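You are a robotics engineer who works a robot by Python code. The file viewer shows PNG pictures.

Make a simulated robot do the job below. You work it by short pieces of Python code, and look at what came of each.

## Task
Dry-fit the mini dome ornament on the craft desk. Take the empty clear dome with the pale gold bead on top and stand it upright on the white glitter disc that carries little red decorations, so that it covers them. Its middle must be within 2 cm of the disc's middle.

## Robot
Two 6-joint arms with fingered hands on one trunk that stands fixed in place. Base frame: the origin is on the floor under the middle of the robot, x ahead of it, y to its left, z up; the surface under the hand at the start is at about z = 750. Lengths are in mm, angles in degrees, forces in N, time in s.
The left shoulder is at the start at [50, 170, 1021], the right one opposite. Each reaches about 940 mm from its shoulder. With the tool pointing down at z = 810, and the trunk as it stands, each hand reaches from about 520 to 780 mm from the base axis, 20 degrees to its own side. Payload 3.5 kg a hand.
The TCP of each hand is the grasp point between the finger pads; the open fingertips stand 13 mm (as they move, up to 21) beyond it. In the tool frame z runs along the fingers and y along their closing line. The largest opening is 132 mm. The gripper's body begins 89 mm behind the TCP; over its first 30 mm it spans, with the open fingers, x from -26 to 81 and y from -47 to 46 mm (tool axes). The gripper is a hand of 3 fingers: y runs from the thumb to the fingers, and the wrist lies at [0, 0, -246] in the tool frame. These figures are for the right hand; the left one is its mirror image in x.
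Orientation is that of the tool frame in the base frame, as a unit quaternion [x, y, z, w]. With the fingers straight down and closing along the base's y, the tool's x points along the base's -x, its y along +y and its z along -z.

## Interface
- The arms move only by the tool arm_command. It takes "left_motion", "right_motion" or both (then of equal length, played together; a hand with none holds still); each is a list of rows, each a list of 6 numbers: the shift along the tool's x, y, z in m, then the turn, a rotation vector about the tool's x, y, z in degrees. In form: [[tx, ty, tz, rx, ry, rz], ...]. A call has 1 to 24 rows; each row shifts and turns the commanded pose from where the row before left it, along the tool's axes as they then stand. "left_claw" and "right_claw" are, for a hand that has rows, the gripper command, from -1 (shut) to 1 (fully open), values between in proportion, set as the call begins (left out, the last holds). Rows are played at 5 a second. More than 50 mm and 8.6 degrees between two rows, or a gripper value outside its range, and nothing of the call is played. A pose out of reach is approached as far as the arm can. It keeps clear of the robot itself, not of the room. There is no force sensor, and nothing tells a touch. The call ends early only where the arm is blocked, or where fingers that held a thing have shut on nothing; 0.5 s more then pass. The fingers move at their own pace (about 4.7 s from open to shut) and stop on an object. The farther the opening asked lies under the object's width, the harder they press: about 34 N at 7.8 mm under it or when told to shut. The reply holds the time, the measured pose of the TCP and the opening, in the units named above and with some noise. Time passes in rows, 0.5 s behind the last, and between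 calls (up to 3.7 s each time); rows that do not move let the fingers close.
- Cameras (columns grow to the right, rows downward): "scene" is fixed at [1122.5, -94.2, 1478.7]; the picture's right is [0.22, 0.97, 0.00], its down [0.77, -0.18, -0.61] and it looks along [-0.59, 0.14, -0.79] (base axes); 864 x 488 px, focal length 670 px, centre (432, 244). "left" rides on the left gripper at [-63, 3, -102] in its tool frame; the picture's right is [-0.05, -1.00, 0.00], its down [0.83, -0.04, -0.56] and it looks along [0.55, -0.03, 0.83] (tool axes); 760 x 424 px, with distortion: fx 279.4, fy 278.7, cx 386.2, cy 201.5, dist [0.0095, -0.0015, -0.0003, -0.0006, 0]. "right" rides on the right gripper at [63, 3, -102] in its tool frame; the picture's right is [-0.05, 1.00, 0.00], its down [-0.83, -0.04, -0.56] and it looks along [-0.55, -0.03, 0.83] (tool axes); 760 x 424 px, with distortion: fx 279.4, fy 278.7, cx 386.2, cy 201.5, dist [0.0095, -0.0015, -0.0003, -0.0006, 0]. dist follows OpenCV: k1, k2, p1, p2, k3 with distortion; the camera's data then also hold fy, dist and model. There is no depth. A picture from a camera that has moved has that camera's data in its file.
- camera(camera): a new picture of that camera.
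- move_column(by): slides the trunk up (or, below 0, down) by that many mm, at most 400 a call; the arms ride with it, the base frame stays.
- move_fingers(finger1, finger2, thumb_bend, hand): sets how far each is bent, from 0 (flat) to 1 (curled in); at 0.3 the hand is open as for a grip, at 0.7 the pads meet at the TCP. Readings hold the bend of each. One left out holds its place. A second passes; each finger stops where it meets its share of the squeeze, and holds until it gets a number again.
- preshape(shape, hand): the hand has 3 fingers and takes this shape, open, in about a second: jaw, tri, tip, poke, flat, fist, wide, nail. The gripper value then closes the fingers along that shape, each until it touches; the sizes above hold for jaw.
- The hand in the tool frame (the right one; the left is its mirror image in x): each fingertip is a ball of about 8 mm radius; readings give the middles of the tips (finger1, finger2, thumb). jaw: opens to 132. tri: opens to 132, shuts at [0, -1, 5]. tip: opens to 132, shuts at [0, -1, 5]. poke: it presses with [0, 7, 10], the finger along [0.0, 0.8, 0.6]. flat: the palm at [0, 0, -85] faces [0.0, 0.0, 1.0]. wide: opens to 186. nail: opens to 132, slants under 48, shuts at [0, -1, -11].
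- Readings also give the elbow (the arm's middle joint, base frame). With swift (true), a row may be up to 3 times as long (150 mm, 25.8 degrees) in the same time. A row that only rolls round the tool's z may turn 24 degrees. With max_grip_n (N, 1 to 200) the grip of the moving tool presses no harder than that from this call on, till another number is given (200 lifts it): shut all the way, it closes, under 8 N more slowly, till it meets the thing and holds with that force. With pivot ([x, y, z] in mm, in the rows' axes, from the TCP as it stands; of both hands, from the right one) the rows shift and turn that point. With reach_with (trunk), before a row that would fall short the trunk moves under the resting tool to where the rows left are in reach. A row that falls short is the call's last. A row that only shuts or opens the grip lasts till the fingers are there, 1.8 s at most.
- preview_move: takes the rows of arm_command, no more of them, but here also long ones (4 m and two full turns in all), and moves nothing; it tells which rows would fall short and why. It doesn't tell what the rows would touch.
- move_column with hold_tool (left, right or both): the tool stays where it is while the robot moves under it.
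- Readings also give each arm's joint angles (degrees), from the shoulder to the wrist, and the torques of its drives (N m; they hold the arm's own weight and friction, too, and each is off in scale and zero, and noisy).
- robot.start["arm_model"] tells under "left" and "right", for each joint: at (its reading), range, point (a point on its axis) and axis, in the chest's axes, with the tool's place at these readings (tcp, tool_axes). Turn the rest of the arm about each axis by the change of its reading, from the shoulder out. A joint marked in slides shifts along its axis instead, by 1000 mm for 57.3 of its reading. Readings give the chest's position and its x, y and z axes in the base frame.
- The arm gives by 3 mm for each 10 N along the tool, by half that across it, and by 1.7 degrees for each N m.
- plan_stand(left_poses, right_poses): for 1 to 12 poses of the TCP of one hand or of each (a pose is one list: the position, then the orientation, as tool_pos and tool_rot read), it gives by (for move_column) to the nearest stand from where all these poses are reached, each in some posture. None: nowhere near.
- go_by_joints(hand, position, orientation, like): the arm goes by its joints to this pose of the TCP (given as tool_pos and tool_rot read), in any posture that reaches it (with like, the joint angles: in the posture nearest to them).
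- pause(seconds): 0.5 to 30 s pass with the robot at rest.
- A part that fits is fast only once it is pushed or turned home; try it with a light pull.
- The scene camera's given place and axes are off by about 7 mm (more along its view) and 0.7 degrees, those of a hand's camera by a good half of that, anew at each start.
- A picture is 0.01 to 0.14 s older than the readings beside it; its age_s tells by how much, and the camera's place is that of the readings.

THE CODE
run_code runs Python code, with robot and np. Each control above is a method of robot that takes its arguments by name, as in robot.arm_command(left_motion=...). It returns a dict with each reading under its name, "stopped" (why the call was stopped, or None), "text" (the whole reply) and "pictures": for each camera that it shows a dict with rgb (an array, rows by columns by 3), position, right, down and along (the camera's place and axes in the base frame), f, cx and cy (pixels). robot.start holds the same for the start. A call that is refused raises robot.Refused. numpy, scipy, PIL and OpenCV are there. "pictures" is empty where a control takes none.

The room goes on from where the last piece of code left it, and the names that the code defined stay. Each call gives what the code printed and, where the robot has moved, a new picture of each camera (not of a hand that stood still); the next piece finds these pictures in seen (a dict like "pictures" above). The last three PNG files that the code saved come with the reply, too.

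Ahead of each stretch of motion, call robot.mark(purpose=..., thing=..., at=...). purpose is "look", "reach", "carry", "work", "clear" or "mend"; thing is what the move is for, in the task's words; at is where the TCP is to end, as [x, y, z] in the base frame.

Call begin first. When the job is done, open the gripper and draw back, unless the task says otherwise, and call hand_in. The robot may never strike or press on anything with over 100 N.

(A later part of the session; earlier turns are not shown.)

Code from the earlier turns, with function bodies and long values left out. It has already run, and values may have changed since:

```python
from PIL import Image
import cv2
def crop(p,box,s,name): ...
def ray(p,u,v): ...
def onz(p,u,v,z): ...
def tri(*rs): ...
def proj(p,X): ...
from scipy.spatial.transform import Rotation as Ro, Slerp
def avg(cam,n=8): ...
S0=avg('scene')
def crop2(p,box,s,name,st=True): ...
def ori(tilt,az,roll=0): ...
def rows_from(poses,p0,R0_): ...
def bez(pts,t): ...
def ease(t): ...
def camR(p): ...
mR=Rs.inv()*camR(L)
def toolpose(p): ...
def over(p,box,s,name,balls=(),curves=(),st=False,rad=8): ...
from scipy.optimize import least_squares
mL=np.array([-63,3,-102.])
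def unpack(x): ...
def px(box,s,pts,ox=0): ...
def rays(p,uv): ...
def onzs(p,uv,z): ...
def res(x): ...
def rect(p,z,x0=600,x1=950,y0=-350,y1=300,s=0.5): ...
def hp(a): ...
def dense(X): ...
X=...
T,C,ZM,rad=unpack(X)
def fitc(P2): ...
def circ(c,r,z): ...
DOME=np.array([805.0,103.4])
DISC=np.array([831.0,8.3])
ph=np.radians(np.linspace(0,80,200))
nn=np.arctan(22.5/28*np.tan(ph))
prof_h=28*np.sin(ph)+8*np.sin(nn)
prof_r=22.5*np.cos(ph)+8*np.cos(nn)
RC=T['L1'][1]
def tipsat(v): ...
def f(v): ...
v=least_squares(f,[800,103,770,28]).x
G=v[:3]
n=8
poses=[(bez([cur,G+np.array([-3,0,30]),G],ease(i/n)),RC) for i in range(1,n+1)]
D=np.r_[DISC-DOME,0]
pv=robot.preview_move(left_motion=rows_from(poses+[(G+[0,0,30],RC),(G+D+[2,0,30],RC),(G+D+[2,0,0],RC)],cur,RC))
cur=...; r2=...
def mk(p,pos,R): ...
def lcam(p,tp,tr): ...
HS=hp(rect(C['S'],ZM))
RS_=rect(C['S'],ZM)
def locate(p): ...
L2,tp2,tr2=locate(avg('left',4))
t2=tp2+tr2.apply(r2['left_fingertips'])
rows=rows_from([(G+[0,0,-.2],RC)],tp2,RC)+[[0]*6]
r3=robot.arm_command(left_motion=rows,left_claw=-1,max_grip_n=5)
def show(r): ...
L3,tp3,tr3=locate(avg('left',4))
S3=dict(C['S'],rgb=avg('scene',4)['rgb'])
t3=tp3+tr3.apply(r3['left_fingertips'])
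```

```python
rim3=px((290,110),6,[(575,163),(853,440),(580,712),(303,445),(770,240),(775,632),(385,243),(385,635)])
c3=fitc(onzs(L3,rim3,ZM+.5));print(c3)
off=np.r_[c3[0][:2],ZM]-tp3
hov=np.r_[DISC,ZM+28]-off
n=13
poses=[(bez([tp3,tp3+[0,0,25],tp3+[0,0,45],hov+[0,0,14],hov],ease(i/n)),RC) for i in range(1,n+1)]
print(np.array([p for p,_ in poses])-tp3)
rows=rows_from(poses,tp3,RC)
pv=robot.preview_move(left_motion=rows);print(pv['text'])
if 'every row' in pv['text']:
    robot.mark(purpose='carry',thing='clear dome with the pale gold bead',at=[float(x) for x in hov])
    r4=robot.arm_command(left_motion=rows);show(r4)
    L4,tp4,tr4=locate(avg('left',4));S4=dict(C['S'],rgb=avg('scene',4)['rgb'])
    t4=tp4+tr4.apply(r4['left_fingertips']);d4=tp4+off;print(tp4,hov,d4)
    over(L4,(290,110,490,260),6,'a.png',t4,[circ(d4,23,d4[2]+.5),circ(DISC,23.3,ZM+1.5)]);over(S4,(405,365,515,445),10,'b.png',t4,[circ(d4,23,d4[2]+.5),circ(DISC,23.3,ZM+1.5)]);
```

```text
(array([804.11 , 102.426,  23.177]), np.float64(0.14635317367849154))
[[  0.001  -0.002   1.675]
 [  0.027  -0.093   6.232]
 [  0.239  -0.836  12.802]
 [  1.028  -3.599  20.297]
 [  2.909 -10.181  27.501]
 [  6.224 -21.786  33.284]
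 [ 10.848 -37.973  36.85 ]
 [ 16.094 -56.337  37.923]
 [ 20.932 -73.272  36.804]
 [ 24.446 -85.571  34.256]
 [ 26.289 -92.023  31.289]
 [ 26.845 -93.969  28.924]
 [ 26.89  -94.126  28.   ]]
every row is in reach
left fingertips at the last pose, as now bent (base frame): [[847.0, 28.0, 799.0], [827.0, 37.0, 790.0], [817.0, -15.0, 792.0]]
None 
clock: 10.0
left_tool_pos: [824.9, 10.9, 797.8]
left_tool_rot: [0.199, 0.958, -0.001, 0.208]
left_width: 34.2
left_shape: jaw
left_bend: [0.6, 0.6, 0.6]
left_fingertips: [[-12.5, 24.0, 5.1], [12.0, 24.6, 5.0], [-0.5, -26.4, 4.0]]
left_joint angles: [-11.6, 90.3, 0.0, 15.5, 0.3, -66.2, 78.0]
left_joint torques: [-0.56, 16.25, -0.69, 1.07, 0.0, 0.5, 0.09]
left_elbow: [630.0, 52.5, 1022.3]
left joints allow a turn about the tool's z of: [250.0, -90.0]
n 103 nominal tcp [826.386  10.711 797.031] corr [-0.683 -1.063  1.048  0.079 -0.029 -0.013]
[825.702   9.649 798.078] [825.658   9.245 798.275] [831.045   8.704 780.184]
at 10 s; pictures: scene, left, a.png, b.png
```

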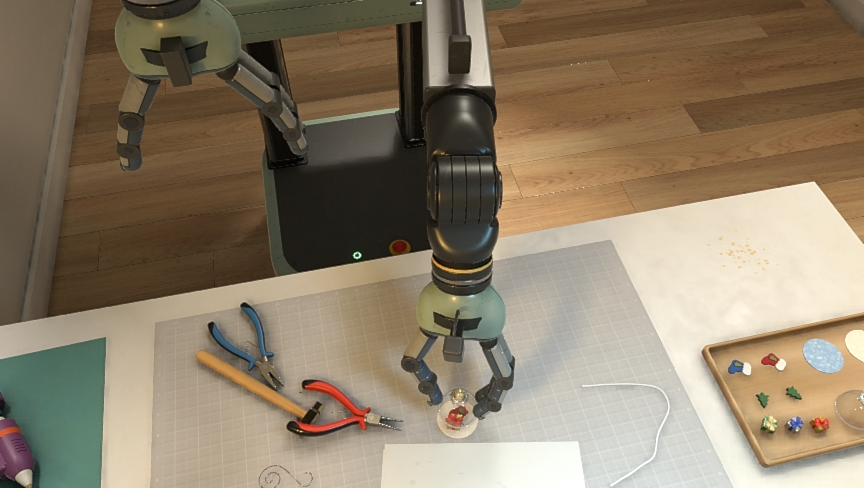

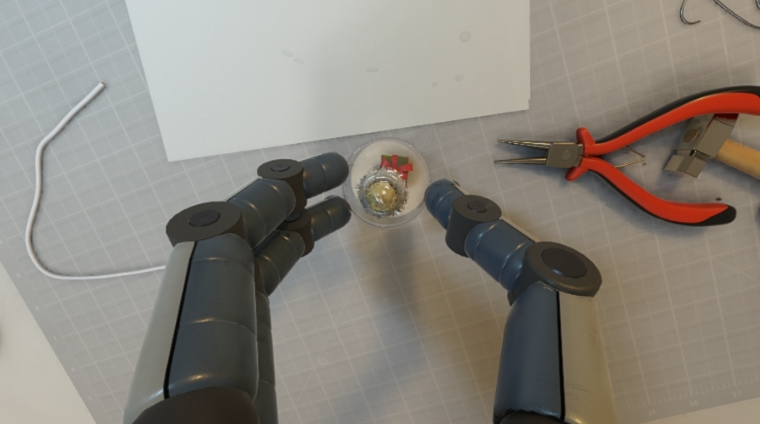

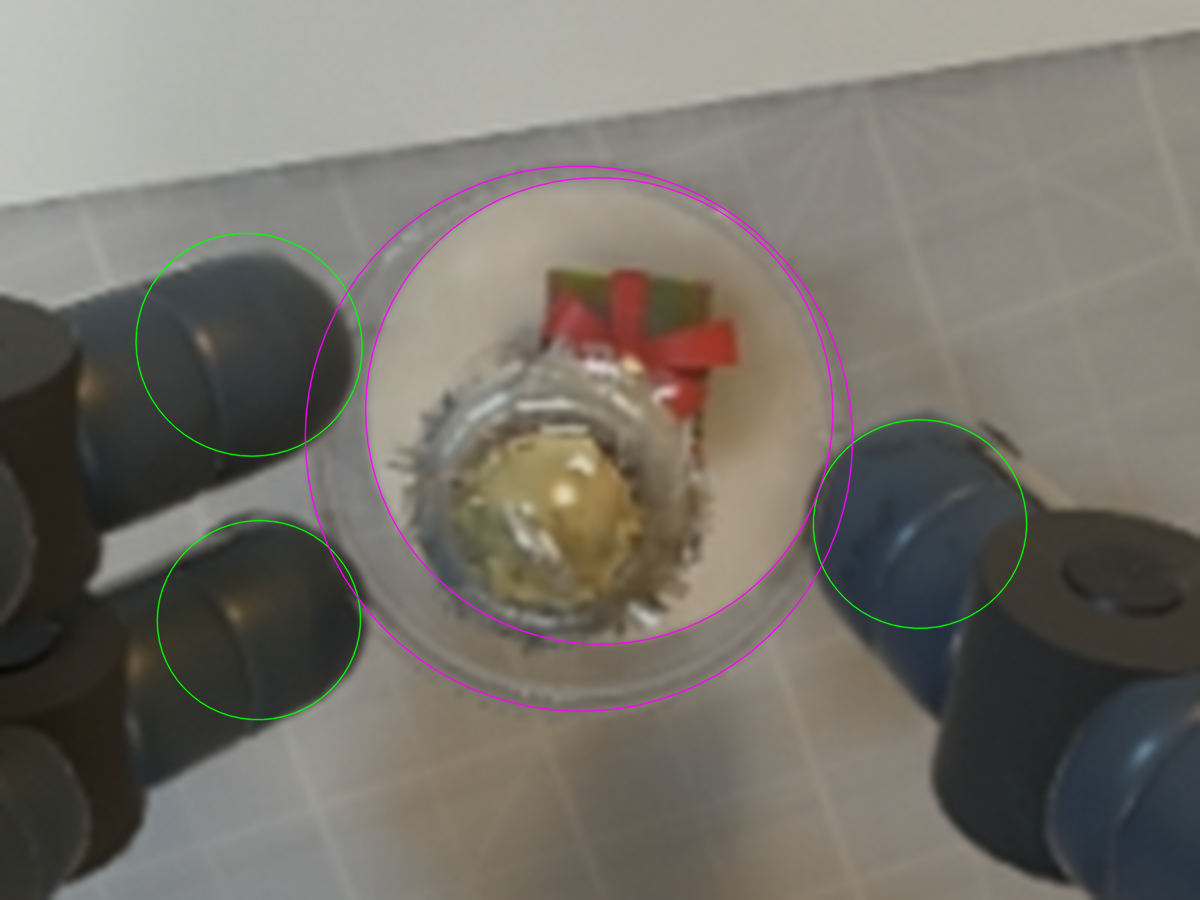

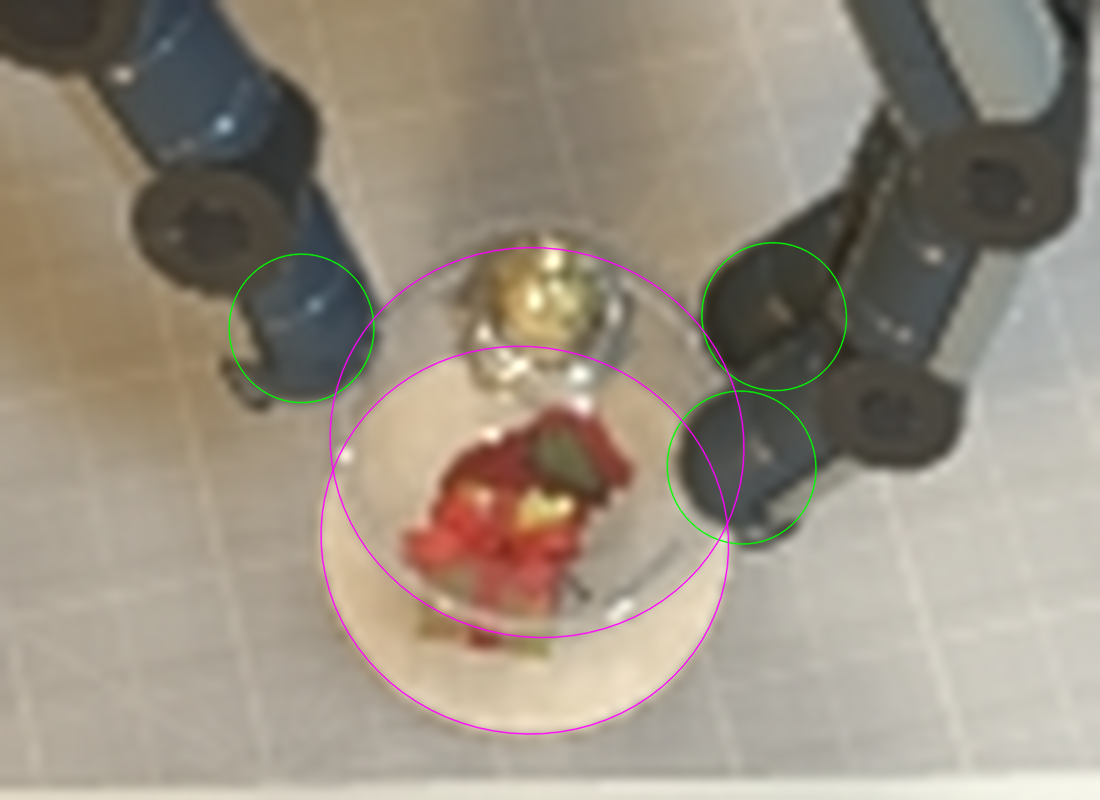

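```python
put=np.r_[DISC+[.2,-.1],ZM+1.1]-off
fr=[.12,.36,.62,.81,.92,.975,1]
rows=rows_from([(np.r_[tp4[:2]+(put-tp4)[:2]*min(1,2*a),tp4[2]+(put-tp4)[2]*a],RC) for a in fr],tp4,RC)
robot.mark(purpose='carry',thing='clear dome with the pale gold bead',at=[float(x) for x in put])
r5=robot.arm_command(left_motion=rows);show(r5)
L5,tp5,tr5=locate(avg('left',4));S5=dict(C['S'],rgb=avg('scene',4)['rgb'])
d5=tp5+off;print(tp5,put,d5)
over(L5,(290,110,490,260),6,'a.png',(),[circ(DISC,23.3,ZM+1.5)]);crop2(L5,(325,125,445,245),8,'c.png');over(S5,(405,375,515,455),10,'b.png',(),[circ(DISC,23.3,ZM+1.5)]);
```

```text
None 
clock: 11.7
left_tool_pos: [823.6, 8.9, 770.8]
left_tool_rot: [0.199, 0.958, -0.001, 0.208]
left_width: 34.2
left_shape: jaw
left_bend: [0.6, 0.6, 0.6]
left_fingertips: [[-12.5, 24.0, 5.1], [12.0, 24.6, 5.0], [-0.5, -26.4, 4.0]]
left_joint angles: [-11.6, 88.0, 0.0, 15.6, 0.3, -64.0, 78.0]
left_joint torques: [-0.79, 15.97, -0.61, -0.44, -0.06, 0.34, 0.1]
left_elbow: [628.0, 50.4, 1000.4]
left joints allow a turn about the tool's z of: [250.0, -90.0]
n 61 nominal tcp [827.032   9.527 771.517] corr [-1.304 -0.476 -0.275  0.095 -0.014  0.022]
[825.727   9.052 771.242] [825.858   9.145 771.375] [831.07    8.107 753.348]
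at 12 s; pictures: scene, left, a.png, c.png, b.png
```

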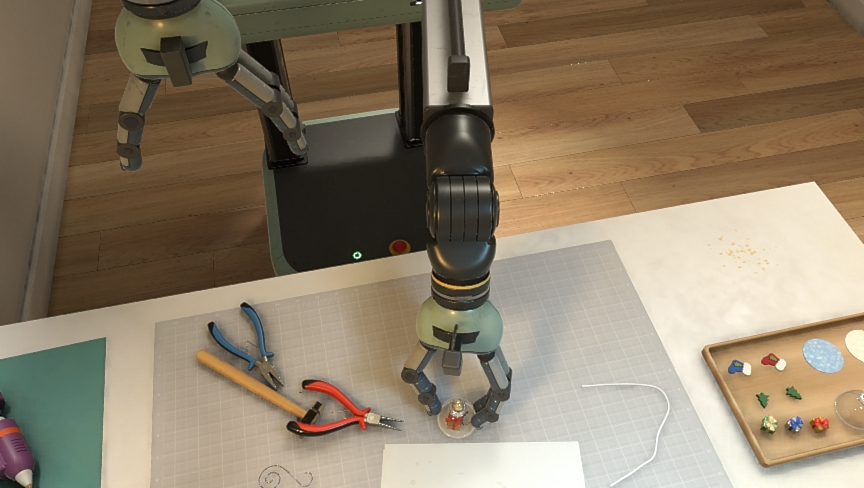

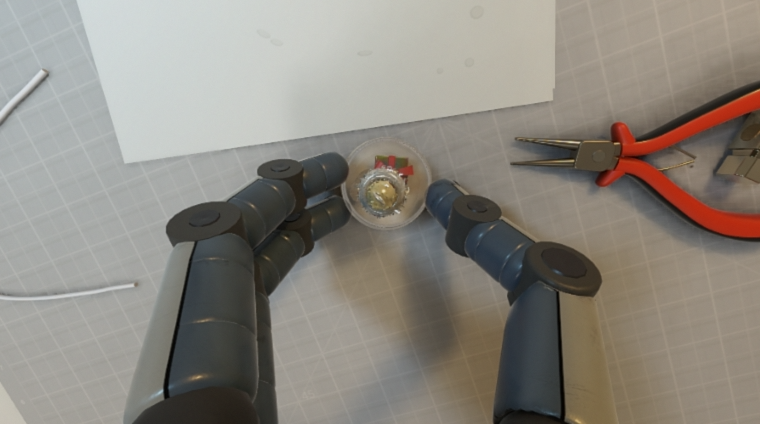

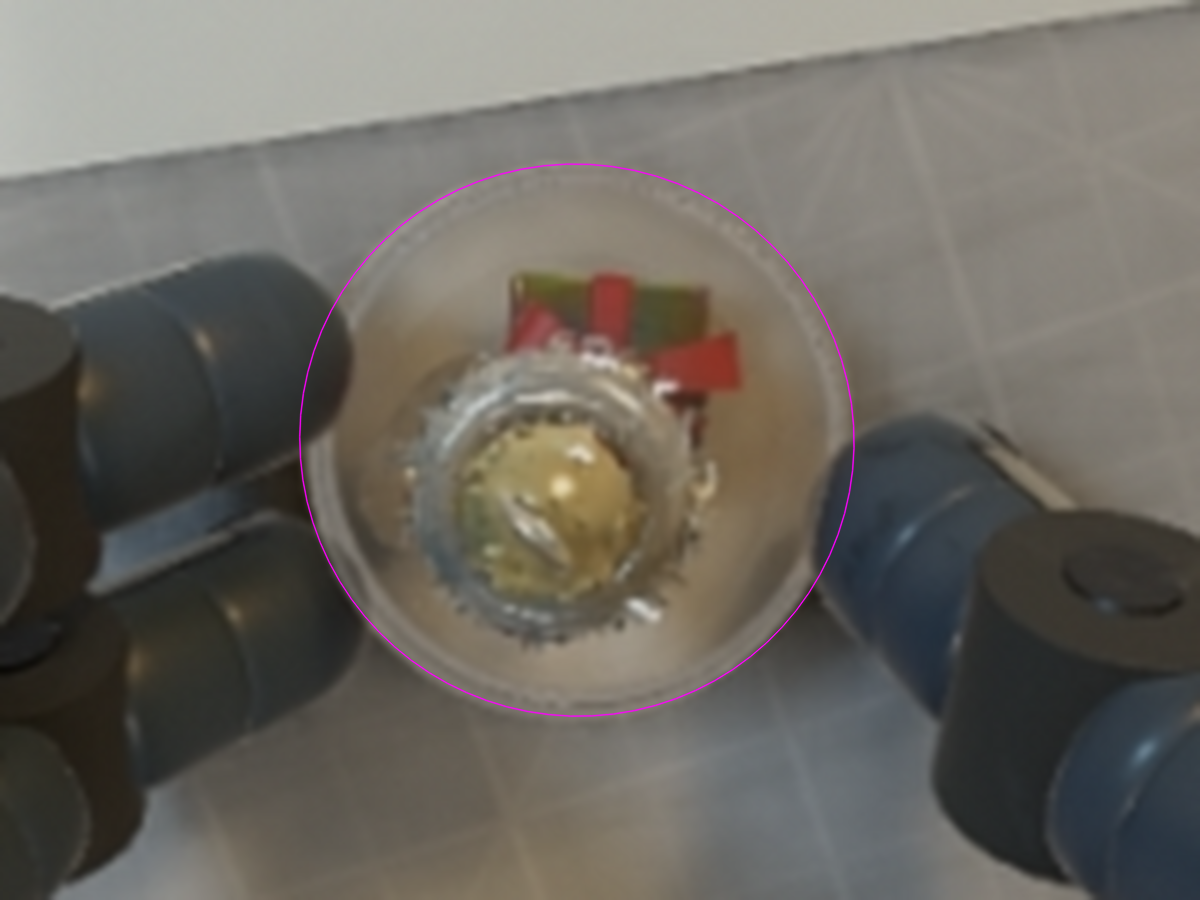

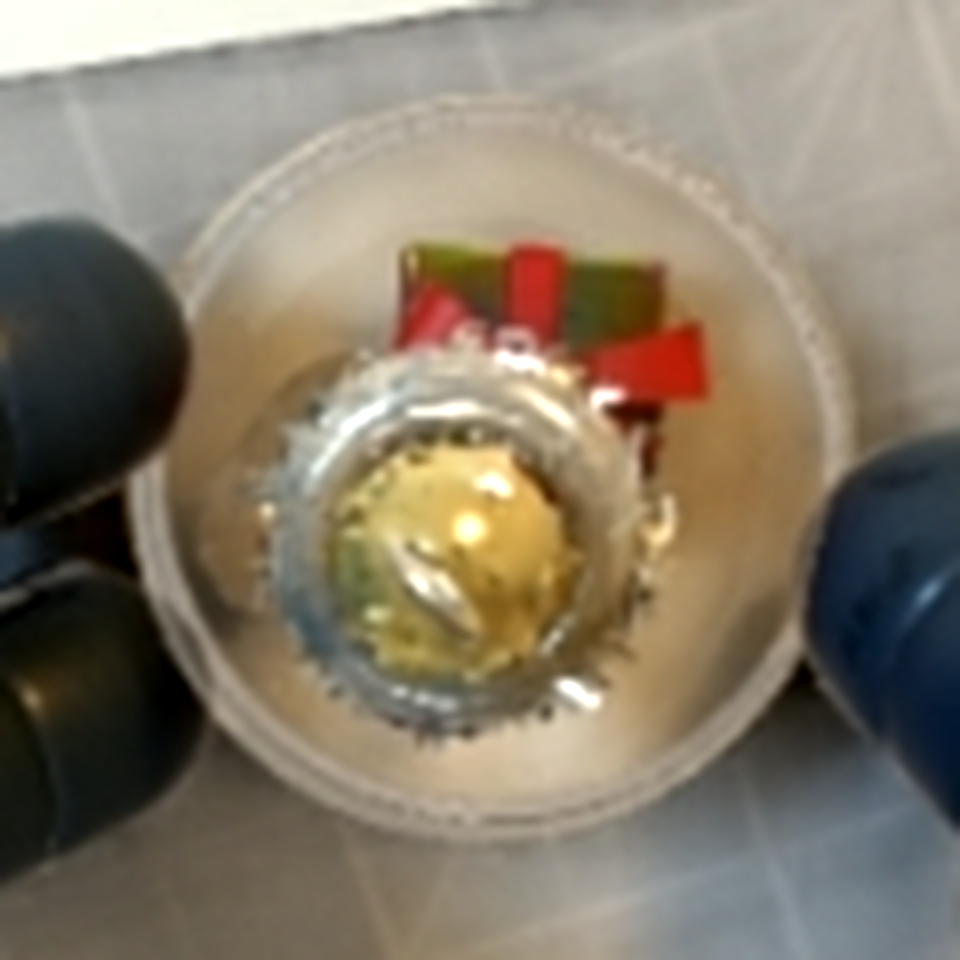

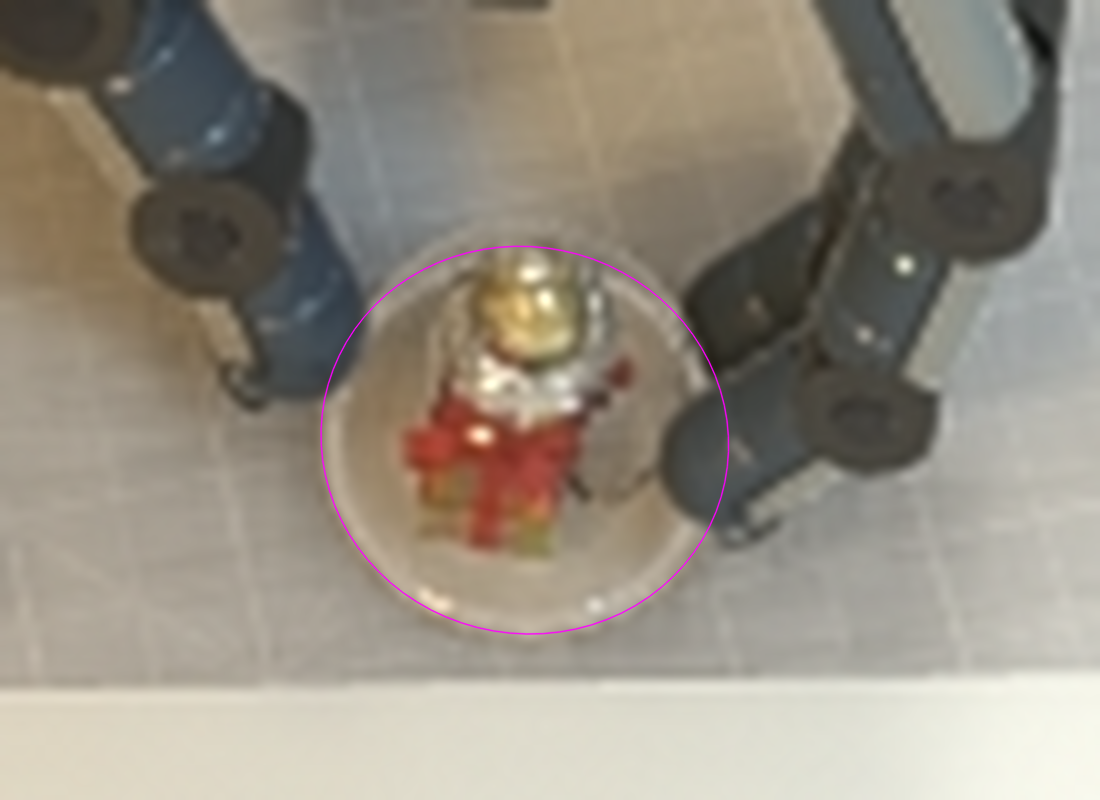

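```python
end=tp5+np.array([-65,35,135.])
n=9
rows=rows_from([(bez([tp5,tp5+[-5,0,85],end],ease(i/n)),RC) for i in range(1,n+1)],tp5,RC)
pv=robot.preview_move(left_motion=rows);print(pv['text'])
if 'every row' in pv['text']:
    robot.mark(purpose='clear',thing='clear dome with the pale gold bead',at=[float(x) for x in end])
    r6=robot.arm_command(left_motion=[[0]*6],left_claw=58/66-1);print(r6['left_width'],r6['stopped'])
    if r6['left_width']>50:
        r7=robot.arm_command(left_motion=rows,left_claw=0.7);show(r7)
        L7,tp7,tr7=locate(avg('left',6));S7=dict(C['S'],rgb=avg('scene',6)['rgb'])
        u,v_=proj(L7,np.r_[DISC,ZM+10])[0].astype(int);box7=(u-40,v_-40,u+40,v_+40);print(box7)
        bead=[np.r_[DISC,786.2]]
        over(L7,box7,11,'a.png',bead,[circ(DISC,23.3,ZM+1.5)],rad=6);over(S7,(420,380,500,455),11,'b.png',bead,[circ(DISC,23.3,ZM+1.5)],rad=6)
        Image.fromarray(np.clip(np.abs(S7['rgb'].astype(int)-S0['rgb'])*3,0,255).astype(np.uint8)).save('c.png')
```

```text
every row is in reach
left fingertips at the last pose, as now bent (base frame): [[782.0, 63.0, 908.0], [762.0, 71.0, 899.0], [752.0, 21.0, 900.0]]
57.4 None
None 
clock: 15.3
left_tool_pos: [760.3, 44.9, 906.7]
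left_tool_rot: [0.199, 0.958, -0.001, 0.208]
left_width: 109.8
left_shape: jaw
left_bend: [0.36, 0.36, 0.37]
left_fingertips: [[-12.5, 64.0, 4.5], [11.5, 64.2, 5.1], [-0.3, -64.9, 3.6]]
left_joint angles: [-9.6, 100.2, 0.0, 12.1, 1.1, -76.1, 76.0]
left_joint torques: [-1.12, 14.86, -0.34, 4.27, -0.07, 0.29, 0.2]
left_elbow: [563.3, 82.9, 1115.8]
left joints allow a turn about the tool's z of: [240.0, -90.0]
n 291 nominal tcp [762.152  44.176 905.909] corr [-1.785  0.29   0.929  0.111 -0.029 -0.006]
(np.int64(366), np.int64(48), np.int64(446), np.int64(128))
at 15 s; pictures: scene, left, a.png, b.png, c.png
```

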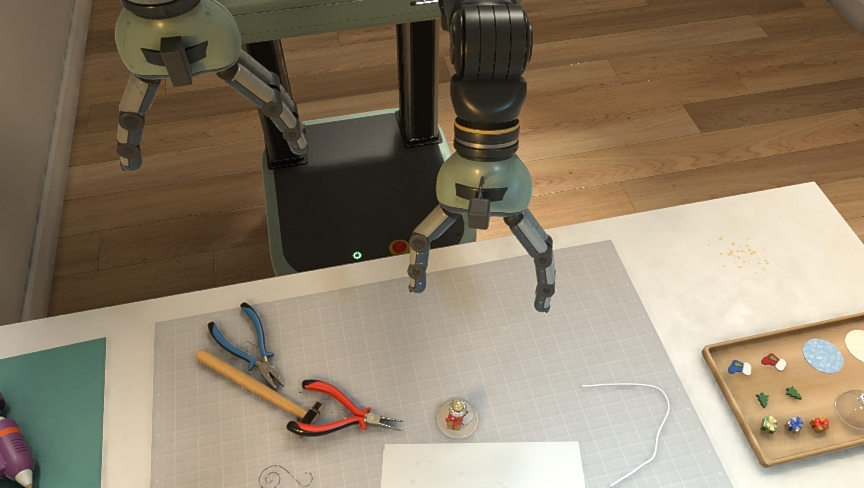

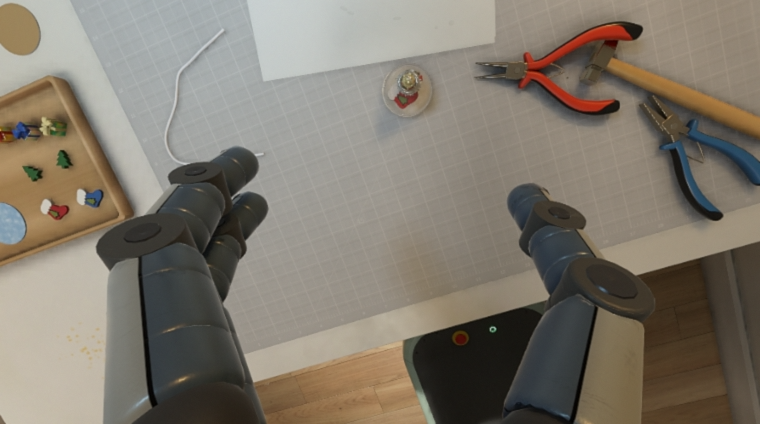

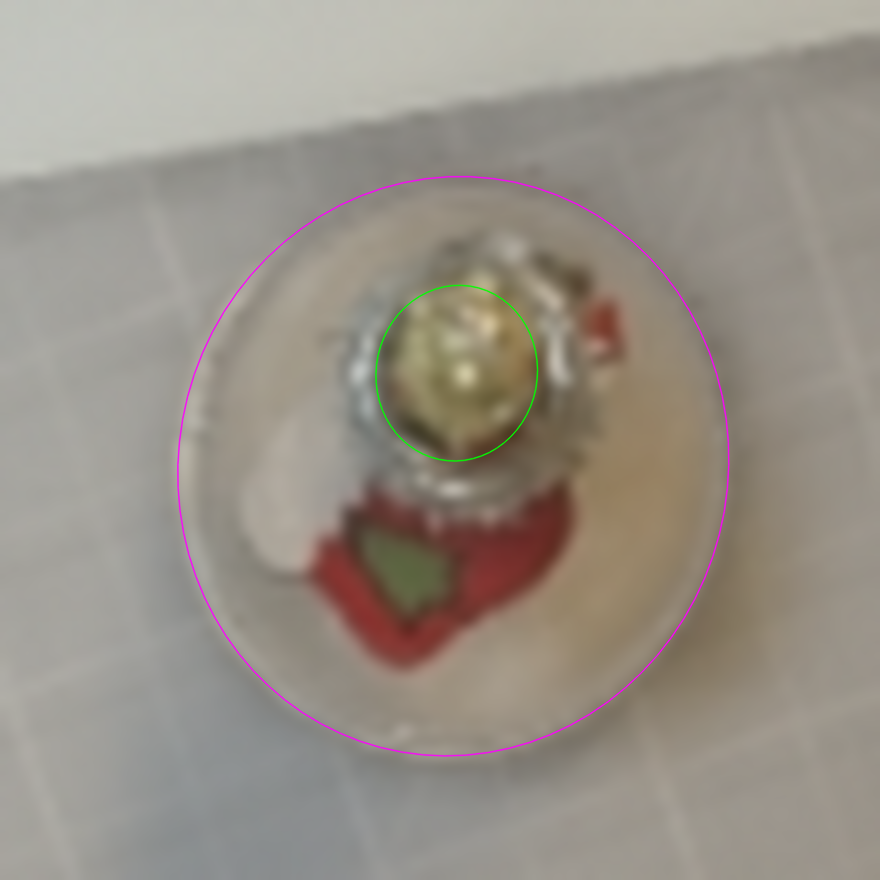

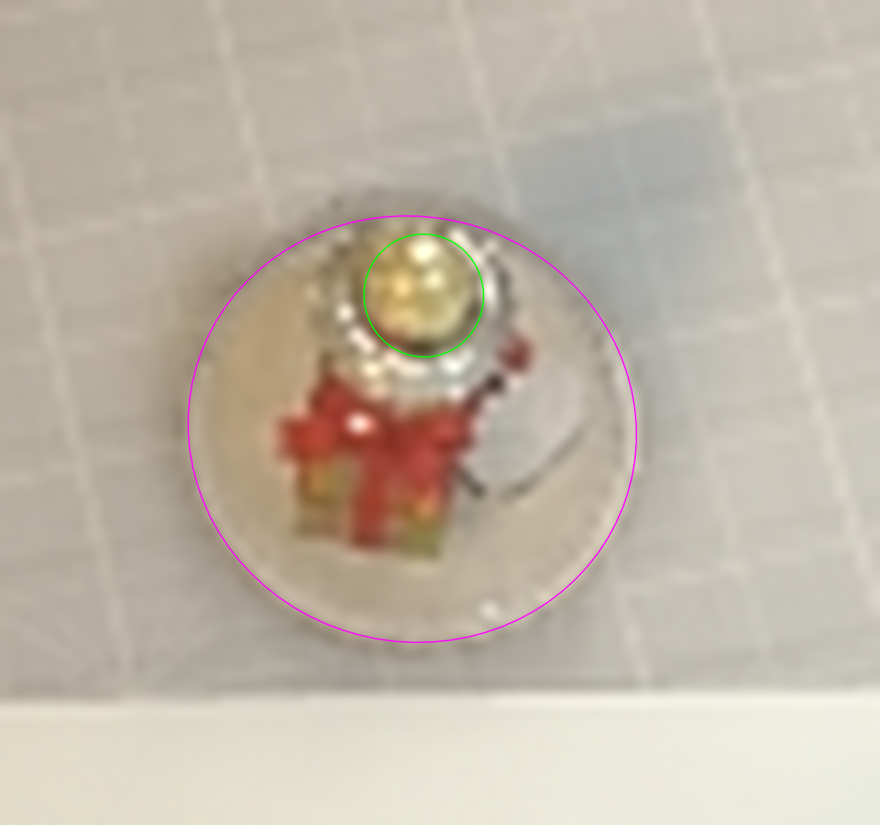

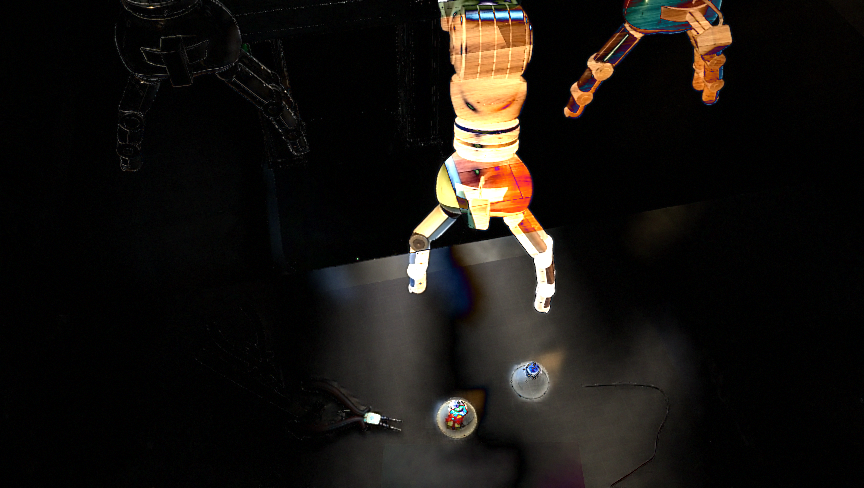

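Request:
hand_in()

```text
Handed in.
```

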